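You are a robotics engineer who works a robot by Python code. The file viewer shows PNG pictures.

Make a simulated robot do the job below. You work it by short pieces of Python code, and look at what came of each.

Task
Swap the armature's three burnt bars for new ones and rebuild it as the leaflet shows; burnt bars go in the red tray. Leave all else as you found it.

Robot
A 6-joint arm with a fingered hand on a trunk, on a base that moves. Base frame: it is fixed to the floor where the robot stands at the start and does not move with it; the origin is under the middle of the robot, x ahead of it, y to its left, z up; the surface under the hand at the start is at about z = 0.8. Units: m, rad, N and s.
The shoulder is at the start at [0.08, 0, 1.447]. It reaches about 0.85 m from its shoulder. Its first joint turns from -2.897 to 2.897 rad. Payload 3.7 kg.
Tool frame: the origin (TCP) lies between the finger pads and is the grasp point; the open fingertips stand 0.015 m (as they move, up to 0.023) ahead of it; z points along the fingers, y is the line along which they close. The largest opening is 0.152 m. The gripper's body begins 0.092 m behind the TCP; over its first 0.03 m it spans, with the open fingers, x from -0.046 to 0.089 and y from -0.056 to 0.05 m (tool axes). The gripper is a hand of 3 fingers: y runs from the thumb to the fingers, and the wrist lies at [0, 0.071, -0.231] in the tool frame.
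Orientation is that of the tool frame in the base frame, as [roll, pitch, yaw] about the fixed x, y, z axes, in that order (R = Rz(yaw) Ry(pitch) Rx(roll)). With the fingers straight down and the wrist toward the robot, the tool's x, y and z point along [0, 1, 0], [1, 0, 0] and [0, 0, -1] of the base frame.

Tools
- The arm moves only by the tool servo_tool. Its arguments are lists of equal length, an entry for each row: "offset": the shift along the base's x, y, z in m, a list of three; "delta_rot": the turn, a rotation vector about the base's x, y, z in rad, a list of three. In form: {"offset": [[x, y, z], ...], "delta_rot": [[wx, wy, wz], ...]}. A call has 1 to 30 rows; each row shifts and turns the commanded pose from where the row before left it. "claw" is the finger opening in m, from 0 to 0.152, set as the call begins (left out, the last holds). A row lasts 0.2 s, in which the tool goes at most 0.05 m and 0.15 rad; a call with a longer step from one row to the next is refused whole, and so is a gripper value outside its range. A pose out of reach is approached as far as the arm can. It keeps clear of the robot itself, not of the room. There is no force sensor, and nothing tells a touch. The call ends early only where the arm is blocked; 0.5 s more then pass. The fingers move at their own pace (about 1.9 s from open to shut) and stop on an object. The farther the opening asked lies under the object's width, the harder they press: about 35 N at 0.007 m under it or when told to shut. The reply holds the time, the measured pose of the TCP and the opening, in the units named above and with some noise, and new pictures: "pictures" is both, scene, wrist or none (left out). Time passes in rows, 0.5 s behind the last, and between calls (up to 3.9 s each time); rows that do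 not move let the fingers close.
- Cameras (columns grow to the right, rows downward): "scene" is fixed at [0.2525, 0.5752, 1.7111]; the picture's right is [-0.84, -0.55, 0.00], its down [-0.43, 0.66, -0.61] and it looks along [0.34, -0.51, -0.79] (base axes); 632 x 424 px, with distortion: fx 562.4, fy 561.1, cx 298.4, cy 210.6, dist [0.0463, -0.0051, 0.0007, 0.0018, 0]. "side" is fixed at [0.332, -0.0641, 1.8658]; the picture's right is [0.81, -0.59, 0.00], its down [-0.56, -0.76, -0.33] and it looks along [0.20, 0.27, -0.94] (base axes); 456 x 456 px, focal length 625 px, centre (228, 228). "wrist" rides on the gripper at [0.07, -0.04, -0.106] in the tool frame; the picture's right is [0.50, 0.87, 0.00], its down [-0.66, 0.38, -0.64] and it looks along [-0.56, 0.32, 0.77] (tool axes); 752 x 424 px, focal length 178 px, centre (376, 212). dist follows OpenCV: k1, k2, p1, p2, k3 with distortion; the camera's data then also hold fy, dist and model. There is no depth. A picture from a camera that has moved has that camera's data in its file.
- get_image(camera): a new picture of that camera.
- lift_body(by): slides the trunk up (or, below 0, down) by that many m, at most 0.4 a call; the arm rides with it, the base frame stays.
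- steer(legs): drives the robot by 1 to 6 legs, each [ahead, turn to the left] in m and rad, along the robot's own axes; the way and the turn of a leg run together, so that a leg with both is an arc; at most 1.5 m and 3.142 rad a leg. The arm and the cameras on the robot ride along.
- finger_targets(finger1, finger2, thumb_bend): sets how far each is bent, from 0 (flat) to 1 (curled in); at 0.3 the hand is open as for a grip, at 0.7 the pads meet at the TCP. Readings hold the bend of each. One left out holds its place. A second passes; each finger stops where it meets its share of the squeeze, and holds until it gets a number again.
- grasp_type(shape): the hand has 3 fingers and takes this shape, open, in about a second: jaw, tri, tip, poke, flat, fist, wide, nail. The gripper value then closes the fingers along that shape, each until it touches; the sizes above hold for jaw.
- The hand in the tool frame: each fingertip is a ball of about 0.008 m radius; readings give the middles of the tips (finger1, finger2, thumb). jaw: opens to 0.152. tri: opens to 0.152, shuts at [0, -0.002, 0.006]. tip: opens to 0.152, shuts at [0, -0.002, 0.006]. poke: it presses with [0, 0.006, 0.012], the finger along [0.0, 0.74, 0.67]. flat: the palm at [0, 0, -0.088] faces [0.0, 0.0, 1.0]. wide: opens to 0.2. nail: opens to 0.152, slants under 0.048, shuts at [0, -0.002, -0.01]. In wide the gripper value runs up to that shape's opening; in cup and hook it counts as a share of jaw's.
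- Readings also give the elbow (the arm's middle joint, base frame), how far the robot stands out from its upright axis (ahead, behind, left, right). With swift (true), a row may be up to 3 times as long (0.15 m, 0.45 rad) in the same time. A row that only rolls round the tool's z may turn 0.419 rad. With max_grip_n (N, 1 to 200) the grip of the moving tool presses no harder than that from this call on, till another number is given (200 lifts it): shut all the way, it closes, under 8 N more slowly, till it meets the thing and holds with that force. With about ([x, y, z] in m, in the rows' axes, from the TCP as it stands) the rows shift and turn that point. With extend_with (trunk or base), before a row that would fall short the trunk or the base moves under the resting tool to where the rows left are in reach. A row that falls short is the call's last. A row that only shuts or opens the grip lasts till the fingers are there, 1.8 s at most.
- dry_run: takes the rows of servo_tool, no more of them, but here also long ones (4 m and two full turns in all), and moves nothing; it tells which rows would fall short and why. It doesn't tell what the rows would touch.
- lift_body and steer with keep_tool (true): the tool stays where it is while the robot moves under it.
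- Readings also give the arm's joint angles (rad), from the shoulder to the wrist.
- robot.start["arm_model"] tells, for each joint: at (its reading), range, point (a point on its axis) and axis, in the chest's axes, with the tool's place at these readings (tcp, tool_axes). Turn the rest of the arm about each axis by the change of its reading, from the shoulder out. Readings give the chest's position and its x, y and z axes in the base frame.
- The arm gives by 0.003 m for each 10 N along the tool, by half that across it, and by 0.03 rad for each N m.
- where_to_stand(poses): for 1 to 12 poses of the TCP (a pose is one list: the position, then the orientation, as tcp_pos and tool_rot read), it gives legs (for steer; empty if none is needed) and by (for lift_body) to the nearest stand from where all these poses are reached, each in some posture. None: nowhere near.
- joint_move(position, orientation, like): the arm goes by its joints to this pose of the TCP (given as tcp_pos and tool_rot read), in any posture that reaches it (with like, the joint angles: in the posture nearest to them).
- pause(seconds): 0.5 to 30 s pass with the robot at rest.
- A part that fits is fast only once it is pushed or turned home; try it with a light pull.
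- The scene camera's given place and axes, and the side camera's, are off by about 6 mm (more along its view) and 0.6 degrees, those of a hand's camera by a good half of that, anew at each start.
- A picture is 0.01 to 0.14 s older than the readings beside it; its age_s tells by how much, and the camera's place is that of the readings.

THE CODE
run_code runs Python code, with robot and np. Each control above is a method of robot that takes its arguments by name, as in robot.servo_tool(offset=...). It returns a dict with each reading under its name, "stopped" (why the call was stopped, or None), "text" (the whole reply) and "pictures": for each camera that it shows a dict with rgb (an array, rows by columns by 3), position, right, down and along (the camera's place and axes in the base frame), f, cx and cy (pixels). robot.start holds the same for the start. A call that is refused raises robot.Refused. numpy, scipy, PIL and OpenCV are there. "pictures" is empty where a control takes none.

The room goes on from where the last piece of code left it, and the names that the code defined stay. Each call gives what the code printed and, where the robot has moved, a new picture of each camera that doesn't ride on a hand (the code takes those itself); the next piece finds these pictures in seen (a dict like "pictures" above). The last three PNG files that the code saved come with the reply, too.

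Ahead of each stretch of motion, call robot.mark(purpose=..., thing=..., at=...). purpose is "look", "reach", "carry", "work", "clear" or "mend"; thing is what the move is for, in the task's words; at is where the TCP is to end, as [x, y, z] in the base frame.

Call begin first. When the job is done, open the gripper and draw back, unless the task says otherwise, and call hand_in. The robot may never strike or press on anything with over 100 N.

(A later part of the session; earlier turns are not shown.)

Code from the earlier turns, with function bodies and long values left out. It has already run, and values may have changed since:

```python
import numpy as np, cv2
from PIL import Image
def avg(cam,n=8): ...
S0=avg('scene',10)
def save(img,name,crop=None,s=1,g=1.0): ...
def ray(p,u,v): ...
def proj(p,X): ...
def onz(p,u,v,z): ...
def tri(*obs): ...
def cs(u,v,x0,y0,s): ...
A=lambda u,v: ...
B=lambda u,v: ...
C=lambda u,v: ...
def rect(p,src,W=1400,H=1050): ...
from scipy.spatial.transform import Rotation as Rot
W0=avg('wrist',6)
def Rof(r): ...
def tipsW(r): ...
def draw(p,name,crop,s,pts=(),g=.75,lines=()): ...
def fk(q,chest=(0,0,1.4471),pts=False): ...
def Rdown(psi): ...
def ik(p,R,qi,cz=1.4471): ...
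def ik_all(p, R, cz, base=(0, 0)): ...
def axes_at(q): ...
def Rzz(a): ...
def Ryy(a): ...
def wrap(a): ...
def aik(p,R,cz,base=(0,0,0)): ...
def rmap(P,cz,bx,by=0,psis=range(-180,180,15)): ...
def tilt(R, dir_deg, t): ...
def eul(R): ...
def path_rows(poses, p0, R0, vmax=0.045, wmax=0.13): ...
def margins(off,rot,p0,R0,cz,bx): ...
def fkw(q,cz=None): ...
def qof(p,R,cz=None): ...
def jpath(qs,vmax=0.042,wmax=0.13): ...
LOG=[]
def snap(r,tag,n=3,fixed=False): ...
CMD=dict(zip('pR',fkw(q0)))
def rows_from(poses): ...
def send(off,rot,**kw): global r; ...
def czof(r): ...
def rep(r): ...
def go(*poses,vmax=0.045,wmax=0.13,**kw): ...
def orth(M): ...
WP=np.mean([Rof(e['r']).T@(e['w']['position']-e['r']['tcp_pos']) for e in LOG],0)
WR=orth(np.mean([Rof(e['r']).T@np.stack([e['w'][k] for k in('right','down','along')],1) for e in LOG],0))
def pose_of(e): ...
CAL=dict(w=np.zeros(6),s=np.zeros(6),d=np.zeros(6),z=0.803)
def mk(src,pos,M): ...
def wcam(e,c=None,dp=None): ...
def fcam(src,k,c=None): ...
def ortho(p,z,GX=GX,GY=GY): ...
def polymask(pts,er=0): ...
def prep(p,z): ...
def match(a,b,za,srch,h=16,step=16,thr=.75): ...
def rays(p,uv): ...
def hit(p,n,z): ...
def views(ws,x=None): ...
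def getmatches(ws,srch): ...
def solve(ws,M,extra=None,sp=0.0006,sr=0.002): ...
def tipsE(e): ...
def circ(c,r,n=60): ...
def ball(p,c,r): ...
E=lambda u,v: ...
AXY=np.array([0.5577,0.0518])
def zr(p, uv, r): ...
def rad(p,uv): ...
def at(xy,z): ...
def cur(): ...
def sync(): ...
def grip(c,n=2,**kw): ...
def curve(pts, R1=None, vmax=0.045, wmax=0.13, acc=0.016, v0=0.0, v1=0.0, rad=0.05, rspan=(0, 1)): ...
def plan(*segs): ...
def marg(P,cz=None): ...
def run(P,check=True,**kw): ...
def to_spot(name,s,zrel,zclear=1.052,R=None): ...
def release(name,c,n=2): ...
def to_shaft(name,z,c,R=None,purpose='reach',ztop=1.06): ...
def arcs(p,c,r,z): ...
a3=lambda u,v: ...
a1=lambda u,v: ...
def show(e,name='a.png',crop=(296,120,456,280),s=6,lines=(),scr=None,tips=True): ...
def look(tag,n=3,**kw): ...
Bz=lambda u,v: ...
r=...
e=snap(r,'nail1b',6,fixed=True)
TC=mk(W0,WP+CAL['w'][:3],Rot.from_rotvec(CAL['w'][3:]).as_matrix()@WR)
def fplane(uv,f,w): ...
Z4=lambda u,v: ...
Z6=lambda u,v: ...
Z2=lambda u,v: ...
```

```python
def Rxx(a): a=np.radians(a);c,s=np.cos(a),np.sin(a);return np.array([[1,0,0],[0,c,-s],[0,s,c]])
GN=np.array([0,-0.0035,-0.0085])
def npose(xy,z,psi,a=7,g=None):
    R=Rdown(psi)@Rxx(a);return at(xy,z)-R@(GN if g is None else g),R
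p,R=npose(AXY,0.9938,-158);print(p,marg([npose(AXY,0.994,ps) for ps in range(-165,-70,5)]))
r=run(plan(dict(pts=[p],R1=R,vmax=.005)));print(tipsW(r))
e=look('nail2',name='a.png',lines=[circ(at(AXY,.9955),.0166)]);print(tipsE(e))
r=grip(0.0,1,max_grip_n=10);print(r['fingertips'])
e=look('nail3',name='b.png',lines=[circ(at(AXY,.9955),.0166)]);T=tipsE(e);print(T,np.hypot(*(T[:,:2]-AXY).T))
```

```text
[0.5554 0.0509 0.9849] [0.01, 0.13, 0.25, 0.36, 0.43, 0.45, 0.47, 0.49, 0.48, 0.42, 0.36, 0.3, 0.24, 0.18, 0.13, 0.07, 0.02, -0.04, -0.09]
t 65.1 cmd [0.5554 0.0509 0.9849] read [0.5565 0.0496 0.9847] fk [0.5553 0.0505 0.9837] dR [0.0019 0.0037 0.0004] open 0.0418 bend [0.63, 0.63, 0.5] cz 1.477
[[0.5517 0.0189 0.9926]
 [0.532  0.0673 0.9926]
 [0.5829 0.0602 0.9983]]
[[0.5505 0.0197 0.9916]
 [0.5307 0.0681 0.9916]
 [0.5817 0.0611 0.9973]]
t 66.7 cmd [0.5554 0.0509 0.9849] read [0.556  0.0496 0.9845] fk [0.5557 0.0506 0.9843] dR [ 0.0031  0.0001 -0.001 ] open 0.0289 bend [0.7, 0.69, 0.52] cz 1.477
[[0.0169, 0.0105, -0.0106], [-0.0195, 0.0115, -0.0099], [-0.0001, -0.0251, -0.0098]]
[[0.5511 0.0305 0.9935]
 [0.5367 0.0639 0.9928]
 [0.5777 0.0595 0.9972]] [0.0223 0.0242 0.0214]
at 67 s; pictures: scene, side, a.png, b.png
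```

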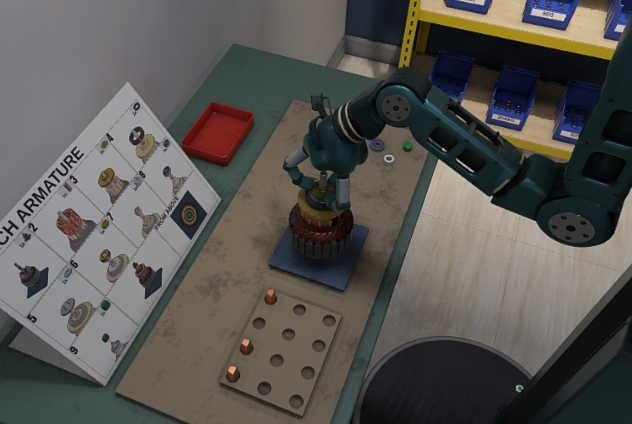

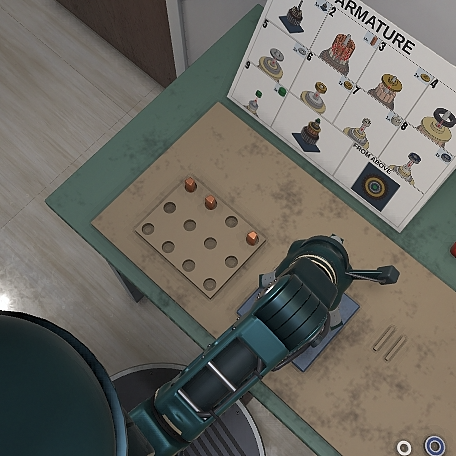

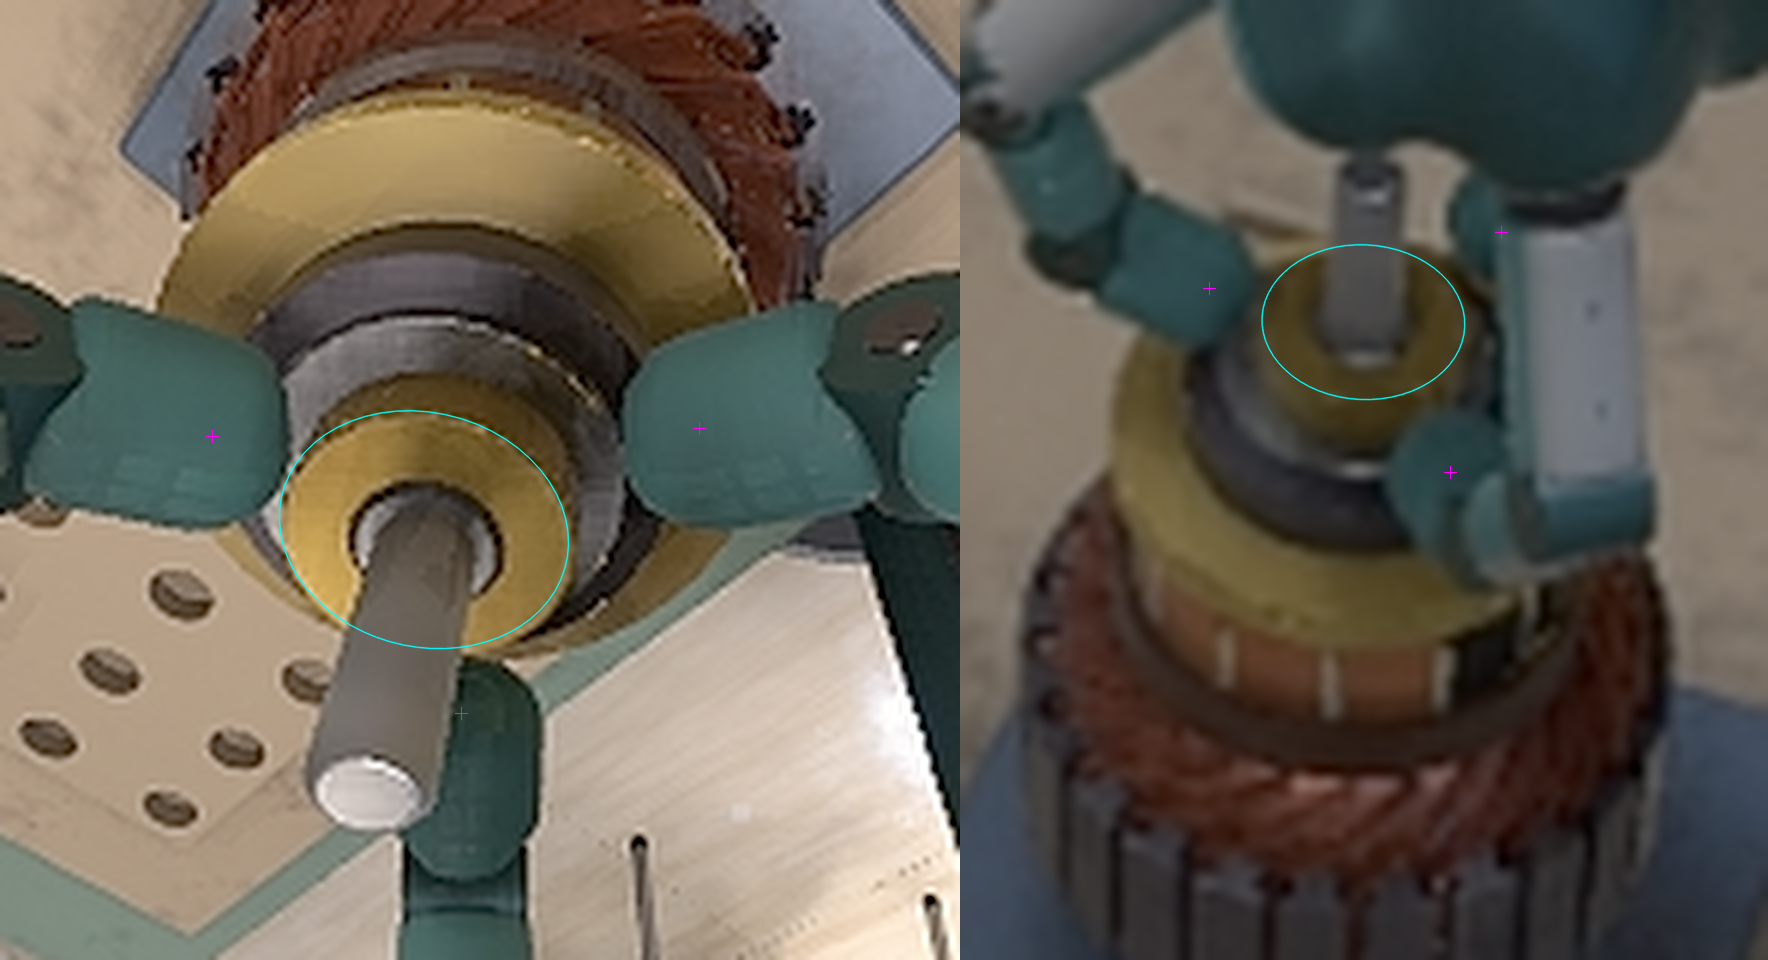

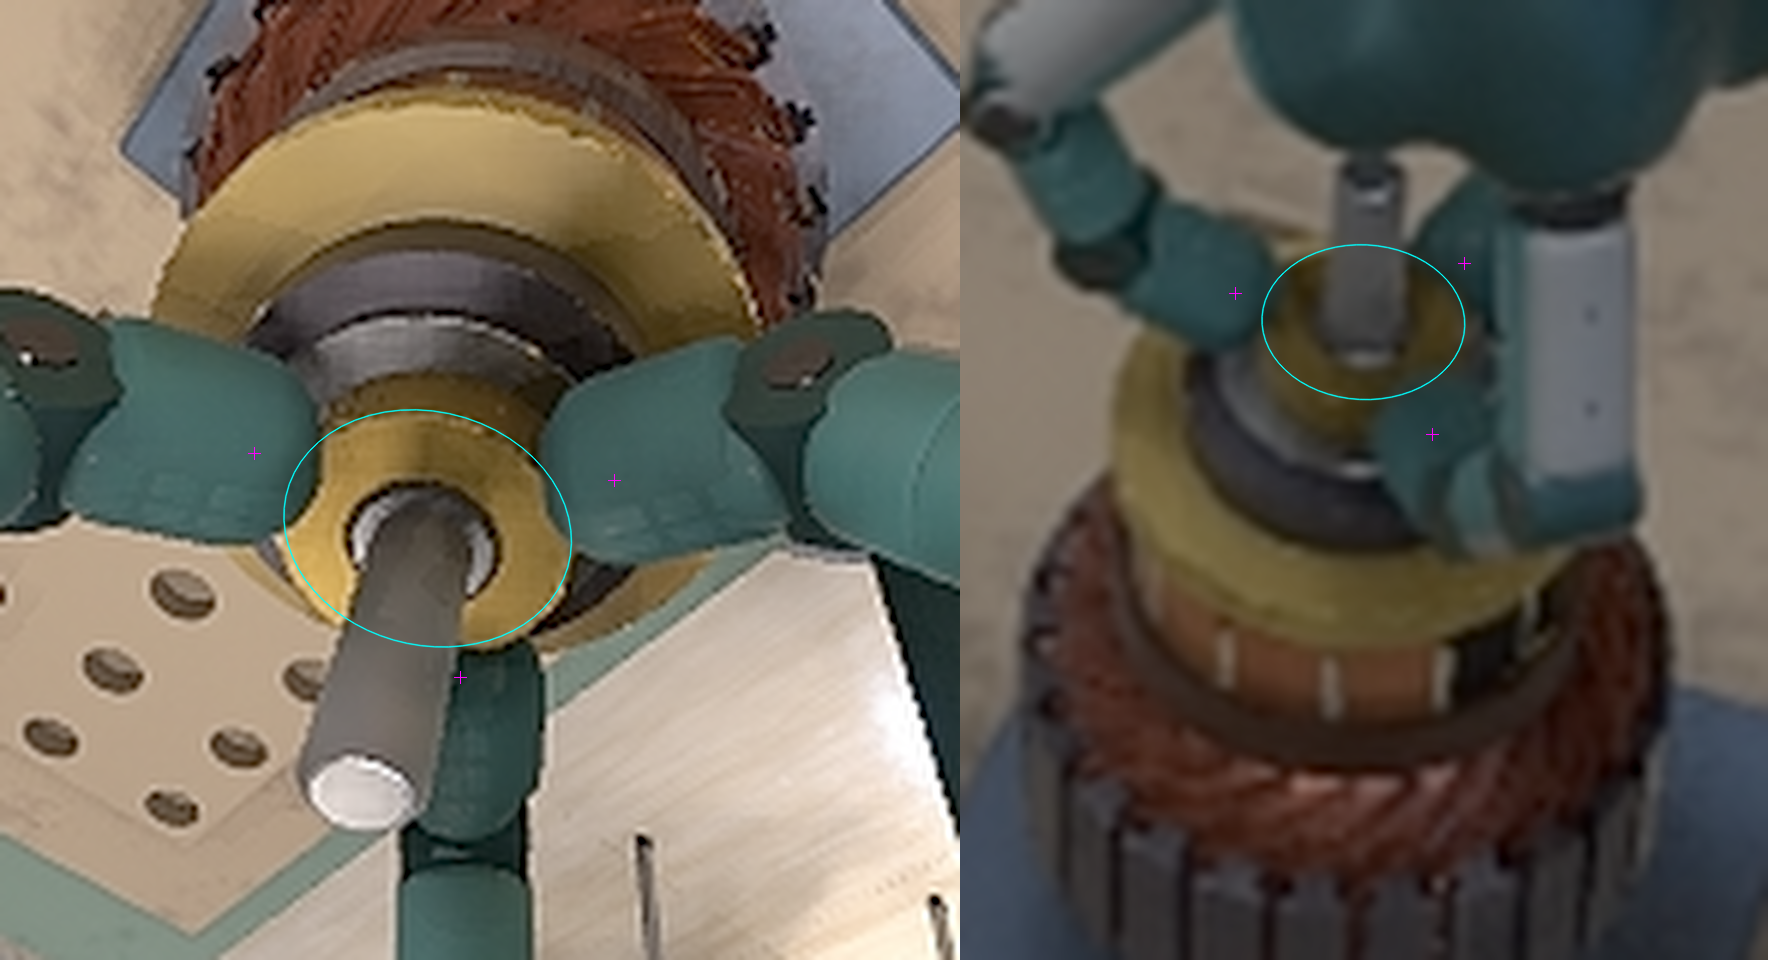

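```python
r=run(plan(dict(pts=[at(AXY,0.9818)],R1=Rdown(-160),vmax=.002,wmax=.04)),claw=0.04);print(r['fingertips'])
r=grip(0.0,1,max_grip_n=12);print(r['fingertips'])
def tr(e): T=tipsE(e);print('tips z',T[:,2],'r',np.hypot(*(T[:,:2]-AXY).T))
e=look('nail4',name='b.png',lines=[circ(at(AXY,.9955),.0166)]);tr(e)
```

```text
t 67.9 cmd [0.5577 0.0518 0.9818] read [0.5592 0.0511 0.9814] fk [0.5578 0.0523 0.9814] dR [-0.0027 -0.0059  0.0025] open 0.0429 bend [0.66, 0.66, 0.49] cz 1.477
[[0.0221, 0.0125, -0.0095], [-0.0235, 0.0134, -0.0098], [0.0002, -0.0299, -0.0102]]
t 69.2 cmd [0.5577 0.0518 0.9818] read [0.5578 0.0511 0.9812] fk [0.5569 0.0523 0.9801] dR [-0.0014 -0.0048  0.0025] open 0.0308 bend [0.69, 0.69, 0.53] cz 1.477
[[0.0193, 0.0109, -0.0111], [-0.0188, 0.0108, -0.0112], [-0.0002, -0.0239, -0.0109]]
tips z [0.9912 0.9912 0.9911] r [0.0219 0.0226 0.0233]
at 69 s; pictures: scene, side, b.png
```

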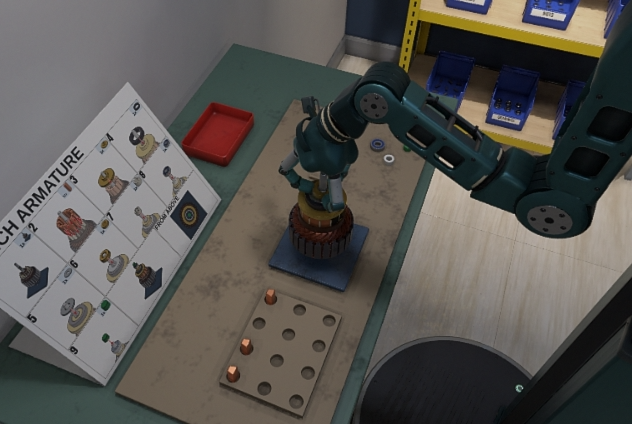

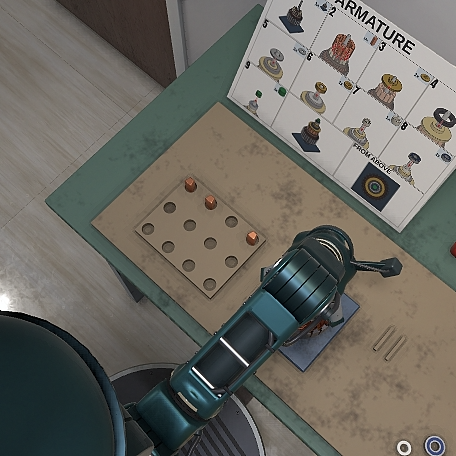

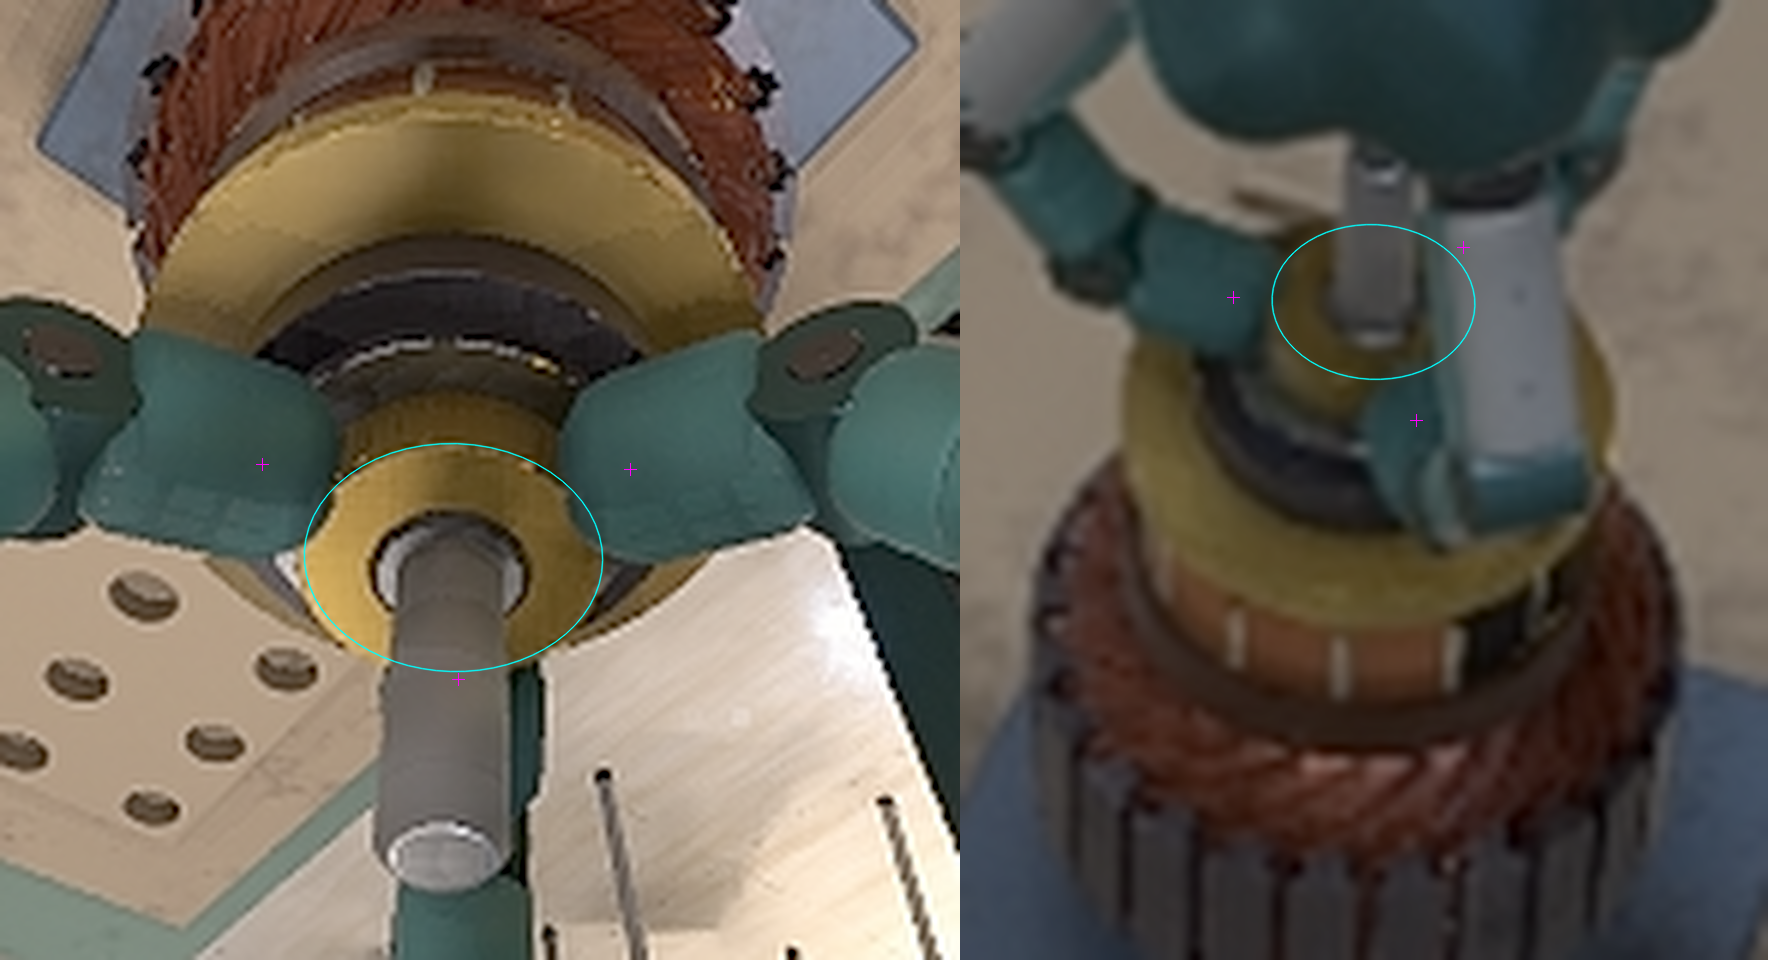

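```python
def plate_moved(e):
    a=S0['f32'][255:295,265:350].mean(2);b=e['s']['f32'][255:295,265:350].mean(2)
    (dx,dy),_=cv2.phaseCorrelate(a.astype(np.float64),b.astype(np.float64),cv2.createHanningWindow((85,40),cv2.CV_64F));return round(dx,2),round(dy,2)
robot.mark(purpose='work',thing='knurled brass nut',at=[0.5577,0.0518,0.983])
r=go((at(AXY,0.982),Rdown(-138)),wmax=0.1);print(r['fingertips'])
e=look('nut_t2',name='a.png',lines=[circ(at(AXY,.9955),.0166)]);tr(e);pm=plate_moved(e);print(pm)
if max(map(abs,pm))<0.8 and r['opening']>0.026:
    r=go((at(AXY,0.9825),Rdown(-90)),wmax=0.11);print(r['fingertips'])
    e=look('nut_t3',name='b.png',lines=[circ(at(AXY,.9955),.0166)]);tr(e);print(plate_moved(e))
```

```text
t 70.4 cmd [0.5577 0.0518 0.982 ] read [0.5582 0.0507 0.9814] fk [0.5562 0.0515 0.9799] dR [-0.0007 -0.0044  0.001 ] open 0.0306 bend [0.69, 0.69, 0.53] cz 1.477
[[0.0193, 0.0109, -0.0111], [-0.0188, 0.0108, -0.0112], [-0.0002, -0.0239, -0.0109]]
tips z [0.991  0.991  0.9908] r [0.0221 0.0231 0.0226]
(-0.03, -0.11)
t 72.3 cmd [0.5577 0.0518 0.9825] read [0.5585 0.0518 0.9823] fk [0.5574 0.0516 0.9814] dR [-0.0018 -0.0014  0.0017] open 0.0299 bend [0.69, 0.69, 0.53] cz 1.477
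[[0.0193, 0.0109, -0.0111], [-0.0188, 0.0108, -0.0112], [-0.0002, -0.0239, -0.0109]]
tips z [0.9926 0.9926 0.9923] r [0.022  0.022  0.0237]
(-0.24, -0.12)
at 72 s; pictures: scene, side, a.png, b.png
```

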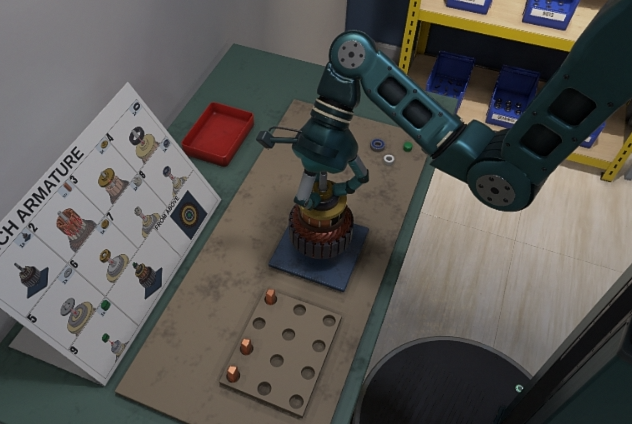

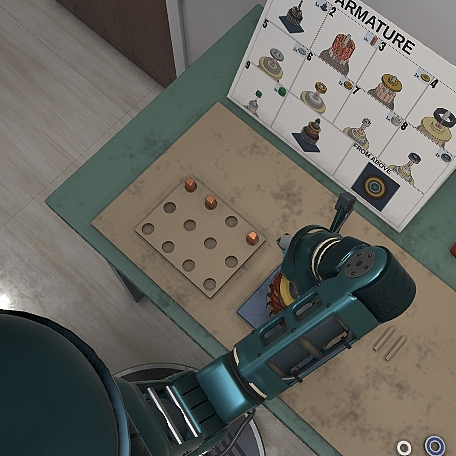

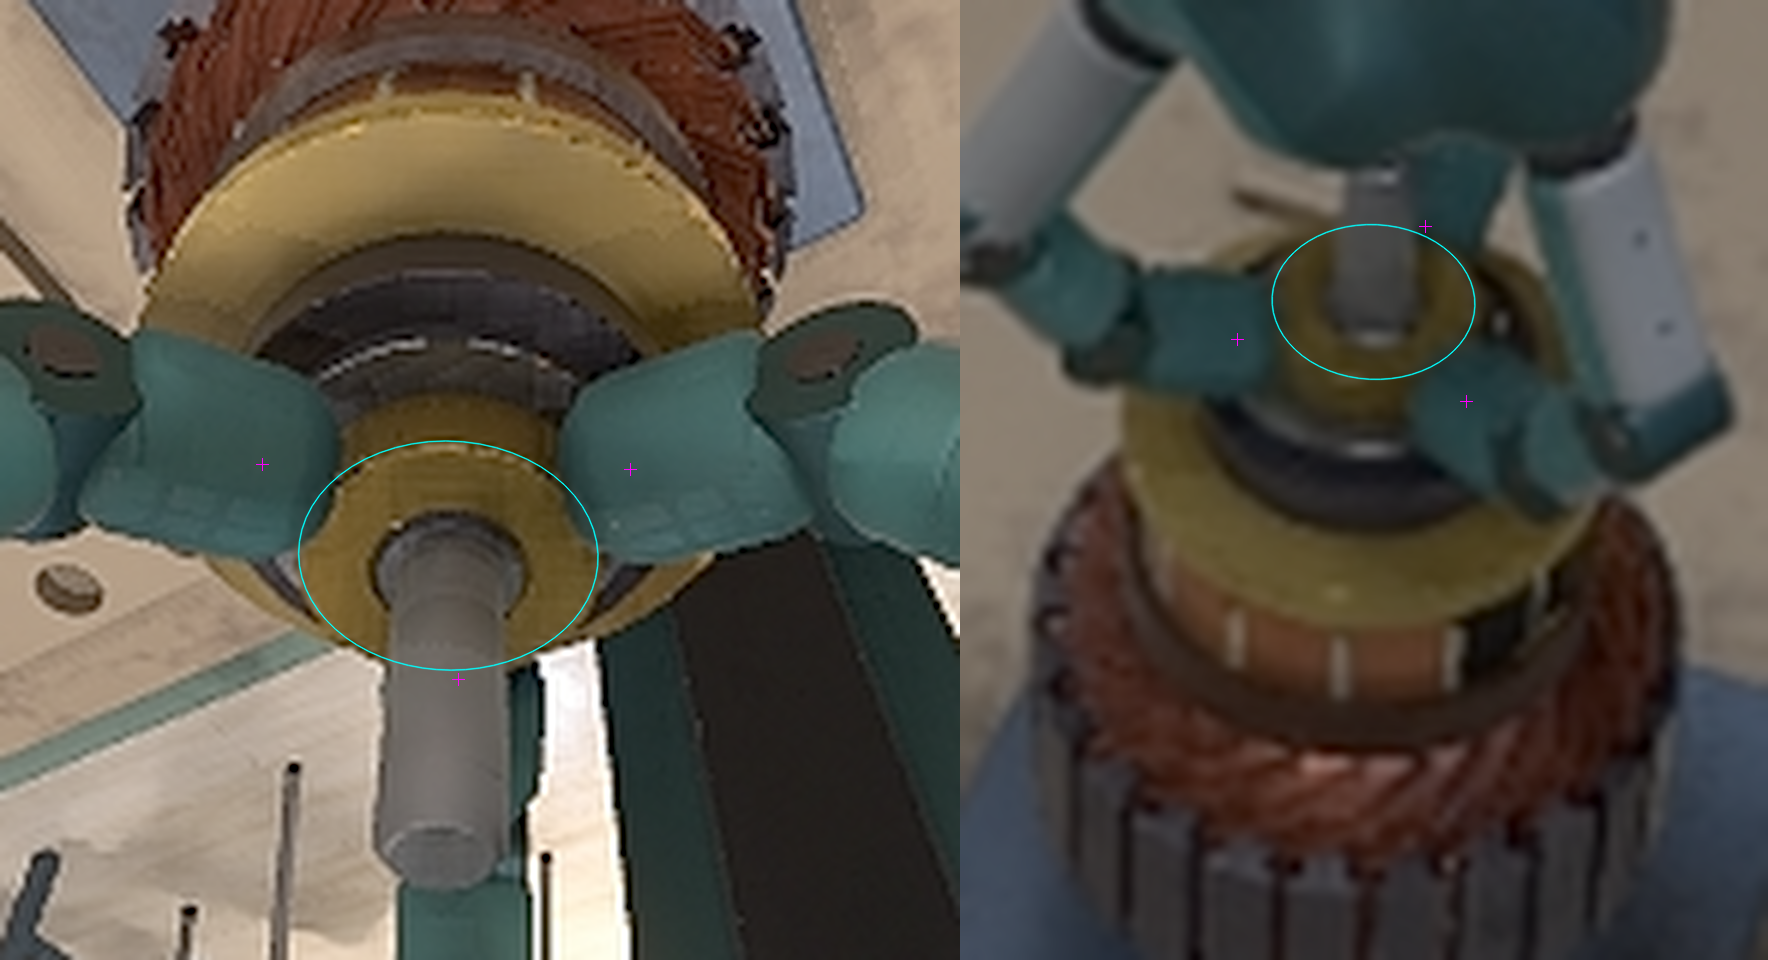

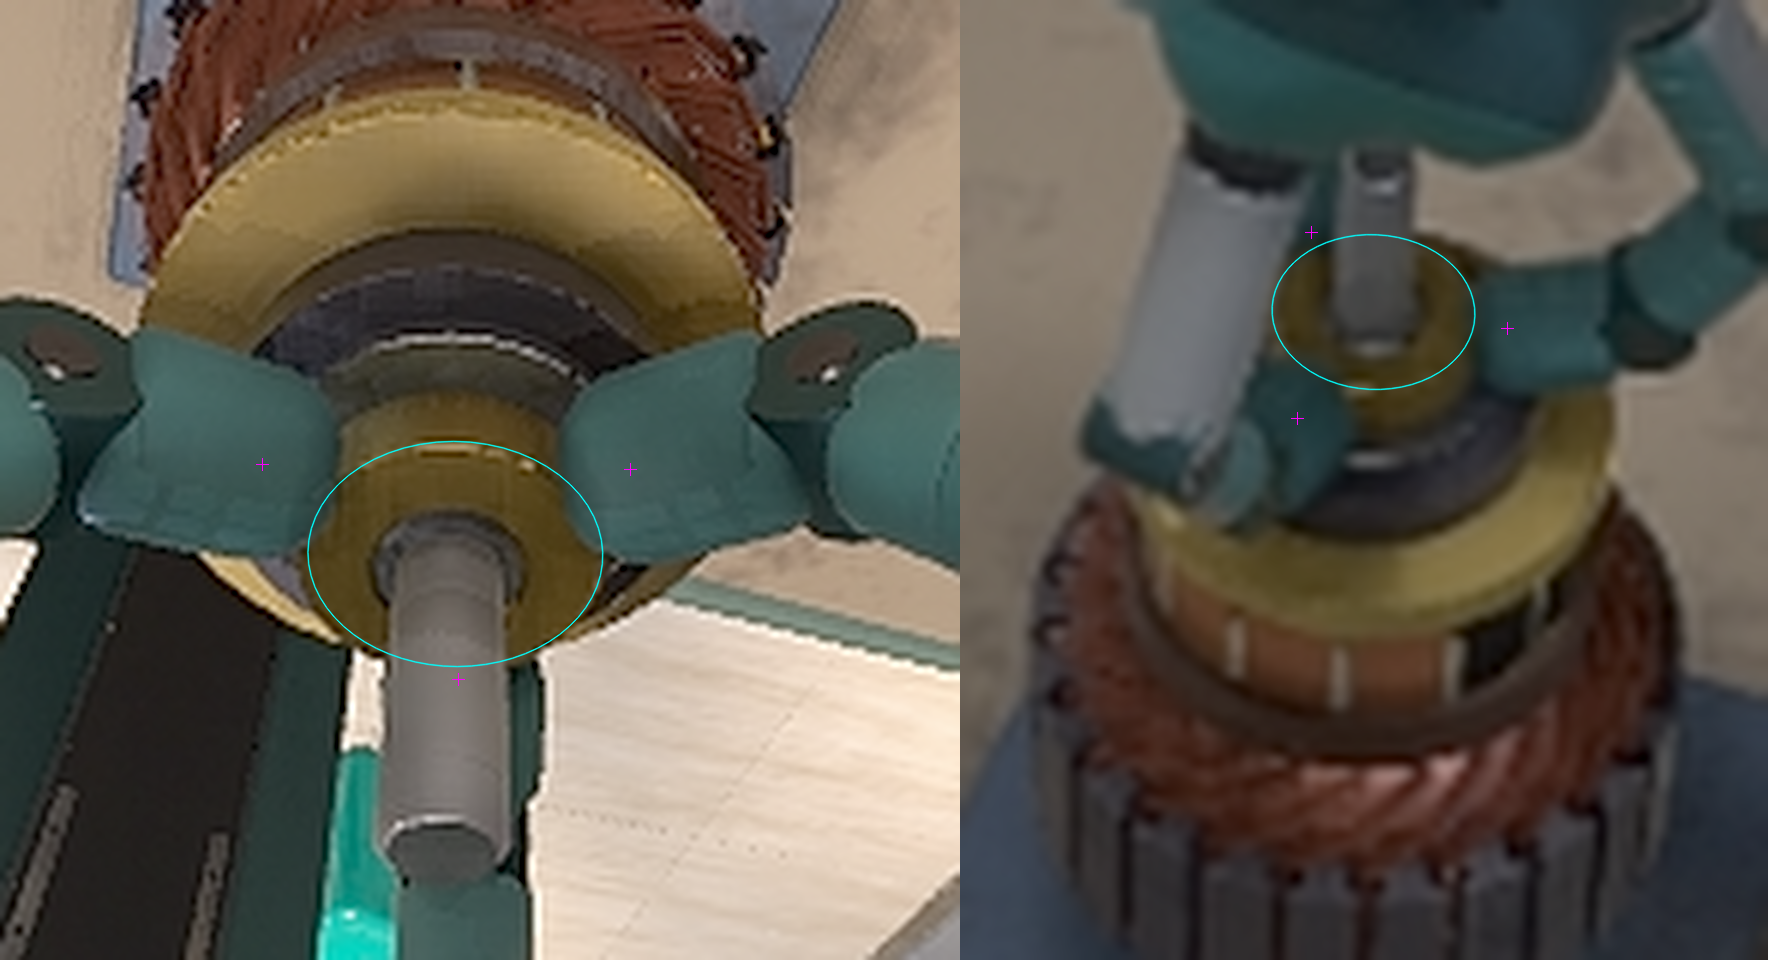

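```python
def strips(es,name='a.png',crop=(356,130,386,275),s=8):
    Image.fromarray(np.hstack([draw(e['w'],None,crop,s) for e in es])).save(name)
def vshift(a,b,y0,y1,x0=364,x1=378):
    f=lambda e:cv2.resize(e['w']['f32'][:,x0:x1].mean(1).astype(np.float32)[:,None,:],(1,424*10),interpolation=cv2.INTER_CUBIC)[:,0]
    A_,B_=np.gradient(f(a),axis=0),np.gradient(f(b),axis=0);t=A_[y0*10:y1*10]
    c=[(t*B_[y0*10+d:y1*10+d]).sum()/np.linalg.norm(B_[y0*10+d:y1*10+d]) for d in range(-60,61)];return (np.argmax(c)-60)/10
es=LOG[-3:];strips(es)
for b in es[1:]: print('dark foot',vshift(es[0],b,154,164),'washer',vshift(es[0],b,172,181),'nut foot',vshift(es[0],b,182,190),'nut top',vshift(es[0],b,190,199),'bore',vshift(es[0],b,200,209))
```

```text
dark foot -0.1 washer 0.0 nut foot 0.0 nut top -0.2 bore 0.0
dark foot -0.9 washer -1.0 nut foot 0.0 nut top -0.5 bore -0.1
at 72 s; pictures: a.png
```

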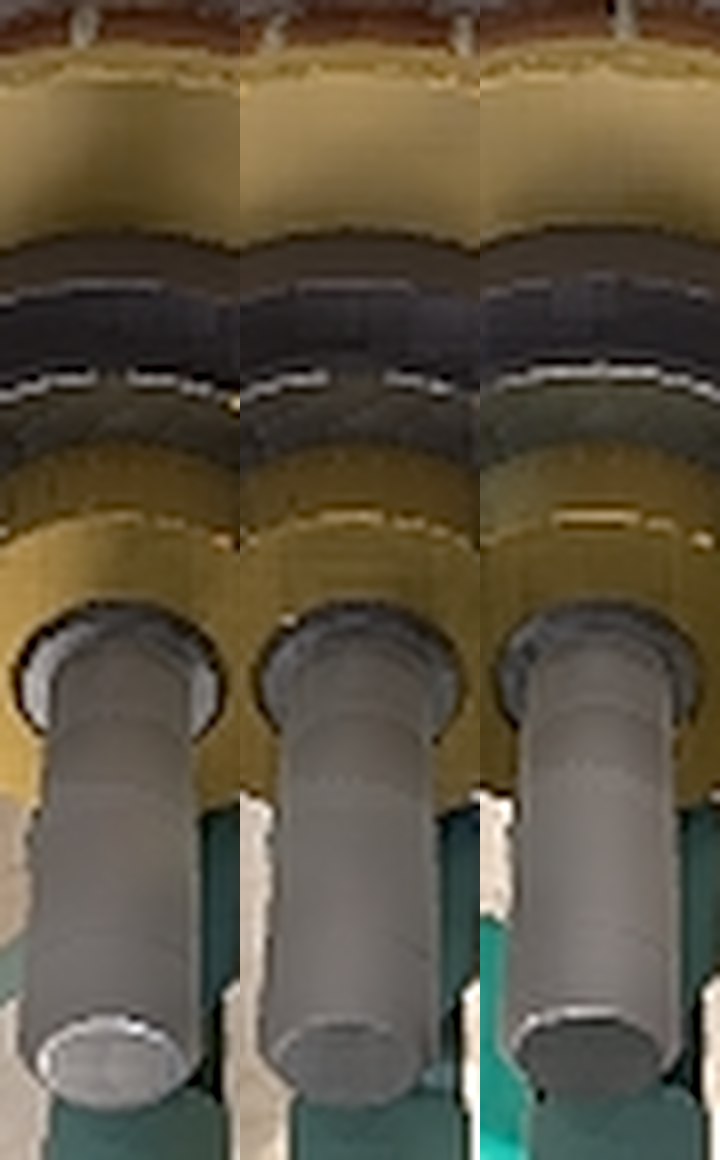

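```python
e0=LOG[-1]
r=go((CMD['p']+[0,0,0.003],None,0.0015));print(r['fingertips'])
e=look('nut_p1',name='b.png',lines=[circ(at(AXY,.9955),.0166)]);tr(e)
def rise(a,b): print('dark foot',vshift(a,b,152,164),'washer',vshift(a,b,171,181),'nut foot',vshift(a,b,182,190),'bore',vshift(a,b,200,209),'shaft top',vshift(a,b,252,270))
rise(e0,e)
```

```text
t 72.8 cmd [0.5577 0.0518 0.9855] read [0.5584 0.0519 0.9828] fk [0.5573 0.0517 0.982 ] dR [-0.0014 -0.      0.0011] open 0.0301 bend [0.69, 0.69, 0.53] cz 1.477
[[0.0184, 0.0116, -0.0103], [-0.0185, 0.0116, -0.01], [-0.0002, -0.0239, -0.0109]]
tips z [0.9923 0.992  0.9929] r [0.0215 0.0222 0.0238]
dark foot -0.3 washer -0.8 nut foot -0.2 bore -0.9 shaft top -0.9
at 73 s; pictures: scene, side, b.png
```

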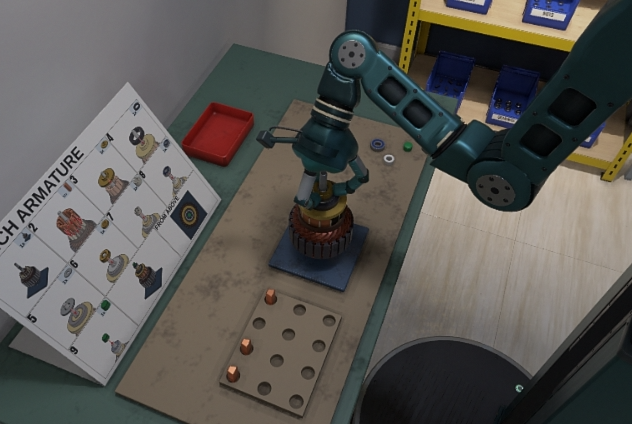

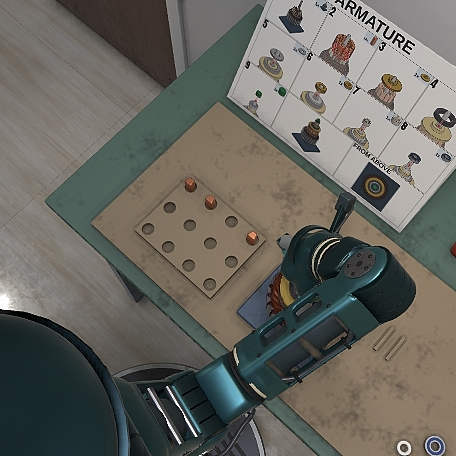

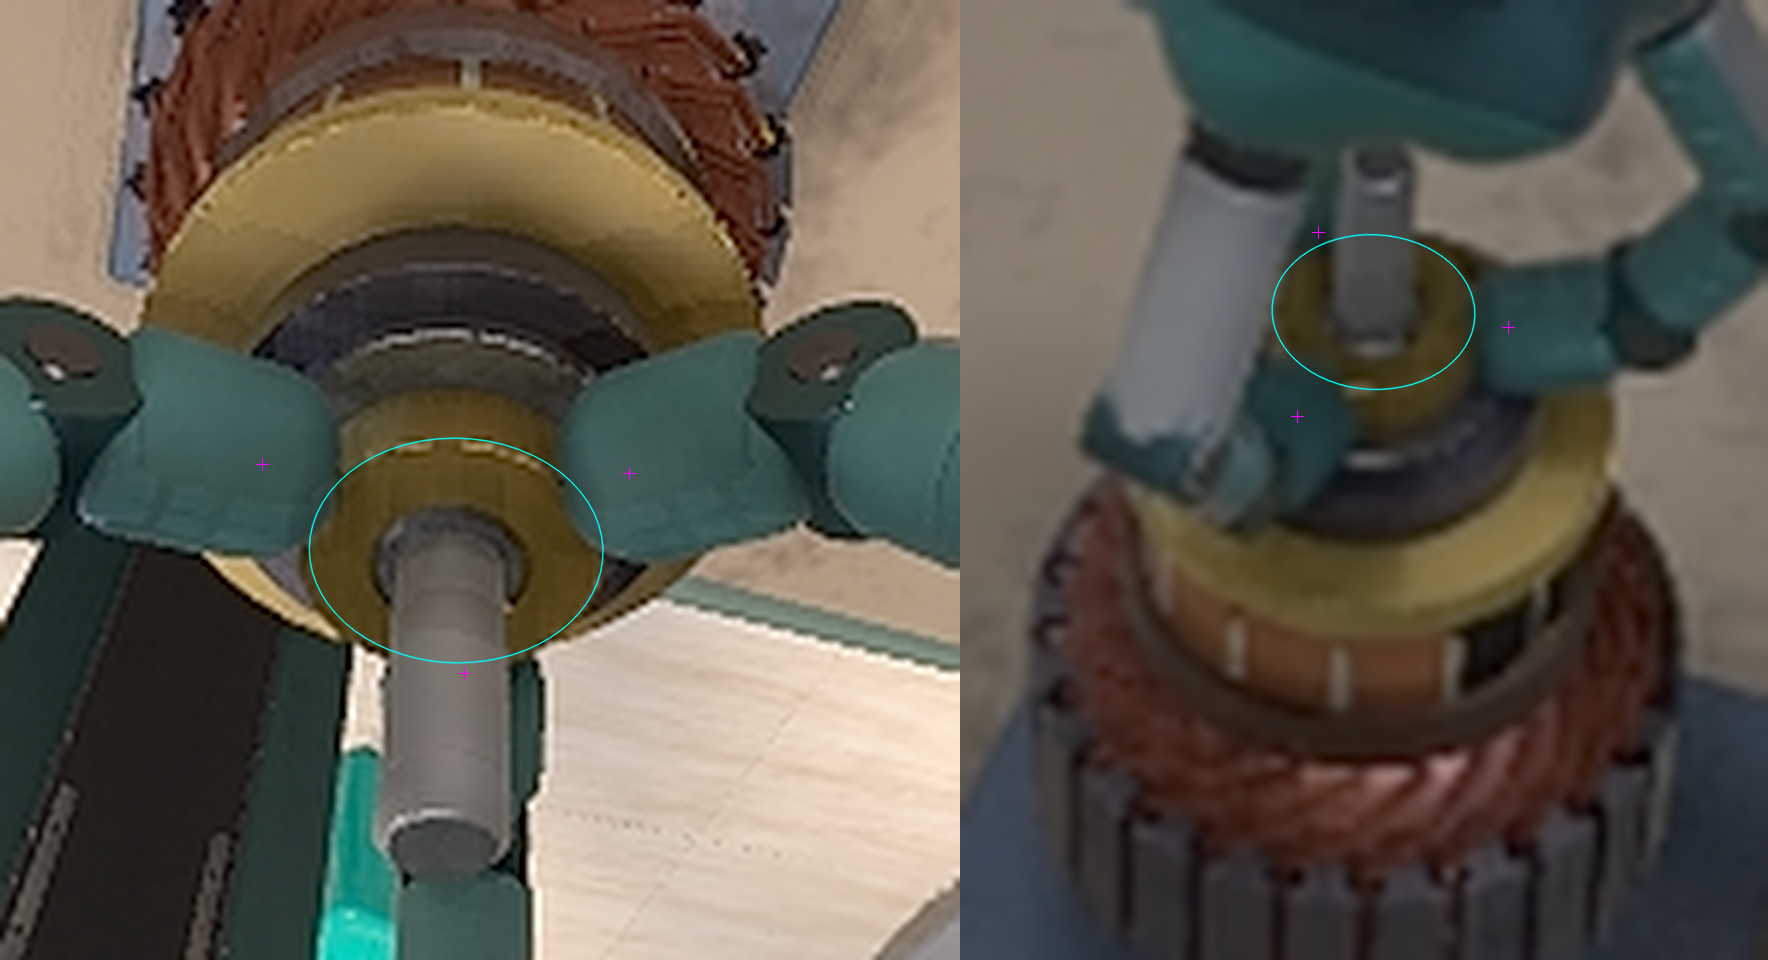

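```python
TURN=[20,70]
def stroke(zg,p0,p1,dz,force=12,tag='st',op=0.042):
    P=[(at(AXY,zg),CMD['R'])] if abs(CMD['p'][2]-zg)>1e-4 else []
    P+=[(at(AXY,zg),CMD['R'])]*(2-len(P))
    cp=np.degrees(np.arctan2(CMD['R'][1,1],CMD['R'][0,1]));n=int(np.ceil(abs(p0-cp)/8.2))
    P+=[(at(AXY,zg),Rdown(a)) for a in np.linspace(cp,p0,n+1)[1:]]
    run(P,claw=op)
    e0=snap(r,tag+'a',2)
    n=int(np.ceil(abs(p1-p0)/7.5))
    P=[(at(AXY,zg),Rdown(p0))]+[(at(AXY,zg+dz*min(1,1.5*t)),Rdown(p0+(p1-p0)*t)) for t in np.linspace(0,1,n+1)[1:]]
    run(P,claw=0.0,max_grip_n=force);TURN.append(p1-p0)
    e1=snap(r,tag+'b',3,fixed=True);tr(e1);rise(e0,e1);return e0,e1
e0,e1=stroke(0.9826,-161,-90,0.002)
show(e1,lines=[circ(at(AXY,.9955),.0166)]);strips([LOG[-6],LOG[-4],e0,e1],'b.png')
```

```text
t 75.4 cmd [0.5577 0.0518 0.9826] read [0.558  0.051  0.9822] fk [0.5574 0.0515 0.9818] dR [ 0.0023 -0.003   0.0029] open 0.0409 bend [0.64, 0.64, 0.5] cz 1.477
t 78.6 cmd [0.5577 0.0518 0.9846] read [0.5599 0.051  0.9836] fk [0.5572 0.0516 0.9824] dR [ 0.0036 -0.0002  0.0023] open 0.029 bend [0.69, 0.69, 0.53] cz 1.477
tips z [0.9918 0.9929 0.9927] r [0.0217 0.0225 0.0226]
dark foot -1.1 washer -2.0 nut foot -1.0 bore -1.6 shaft top -2.9
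at 79 s; pictures: scene, side, a.png, b.png
```

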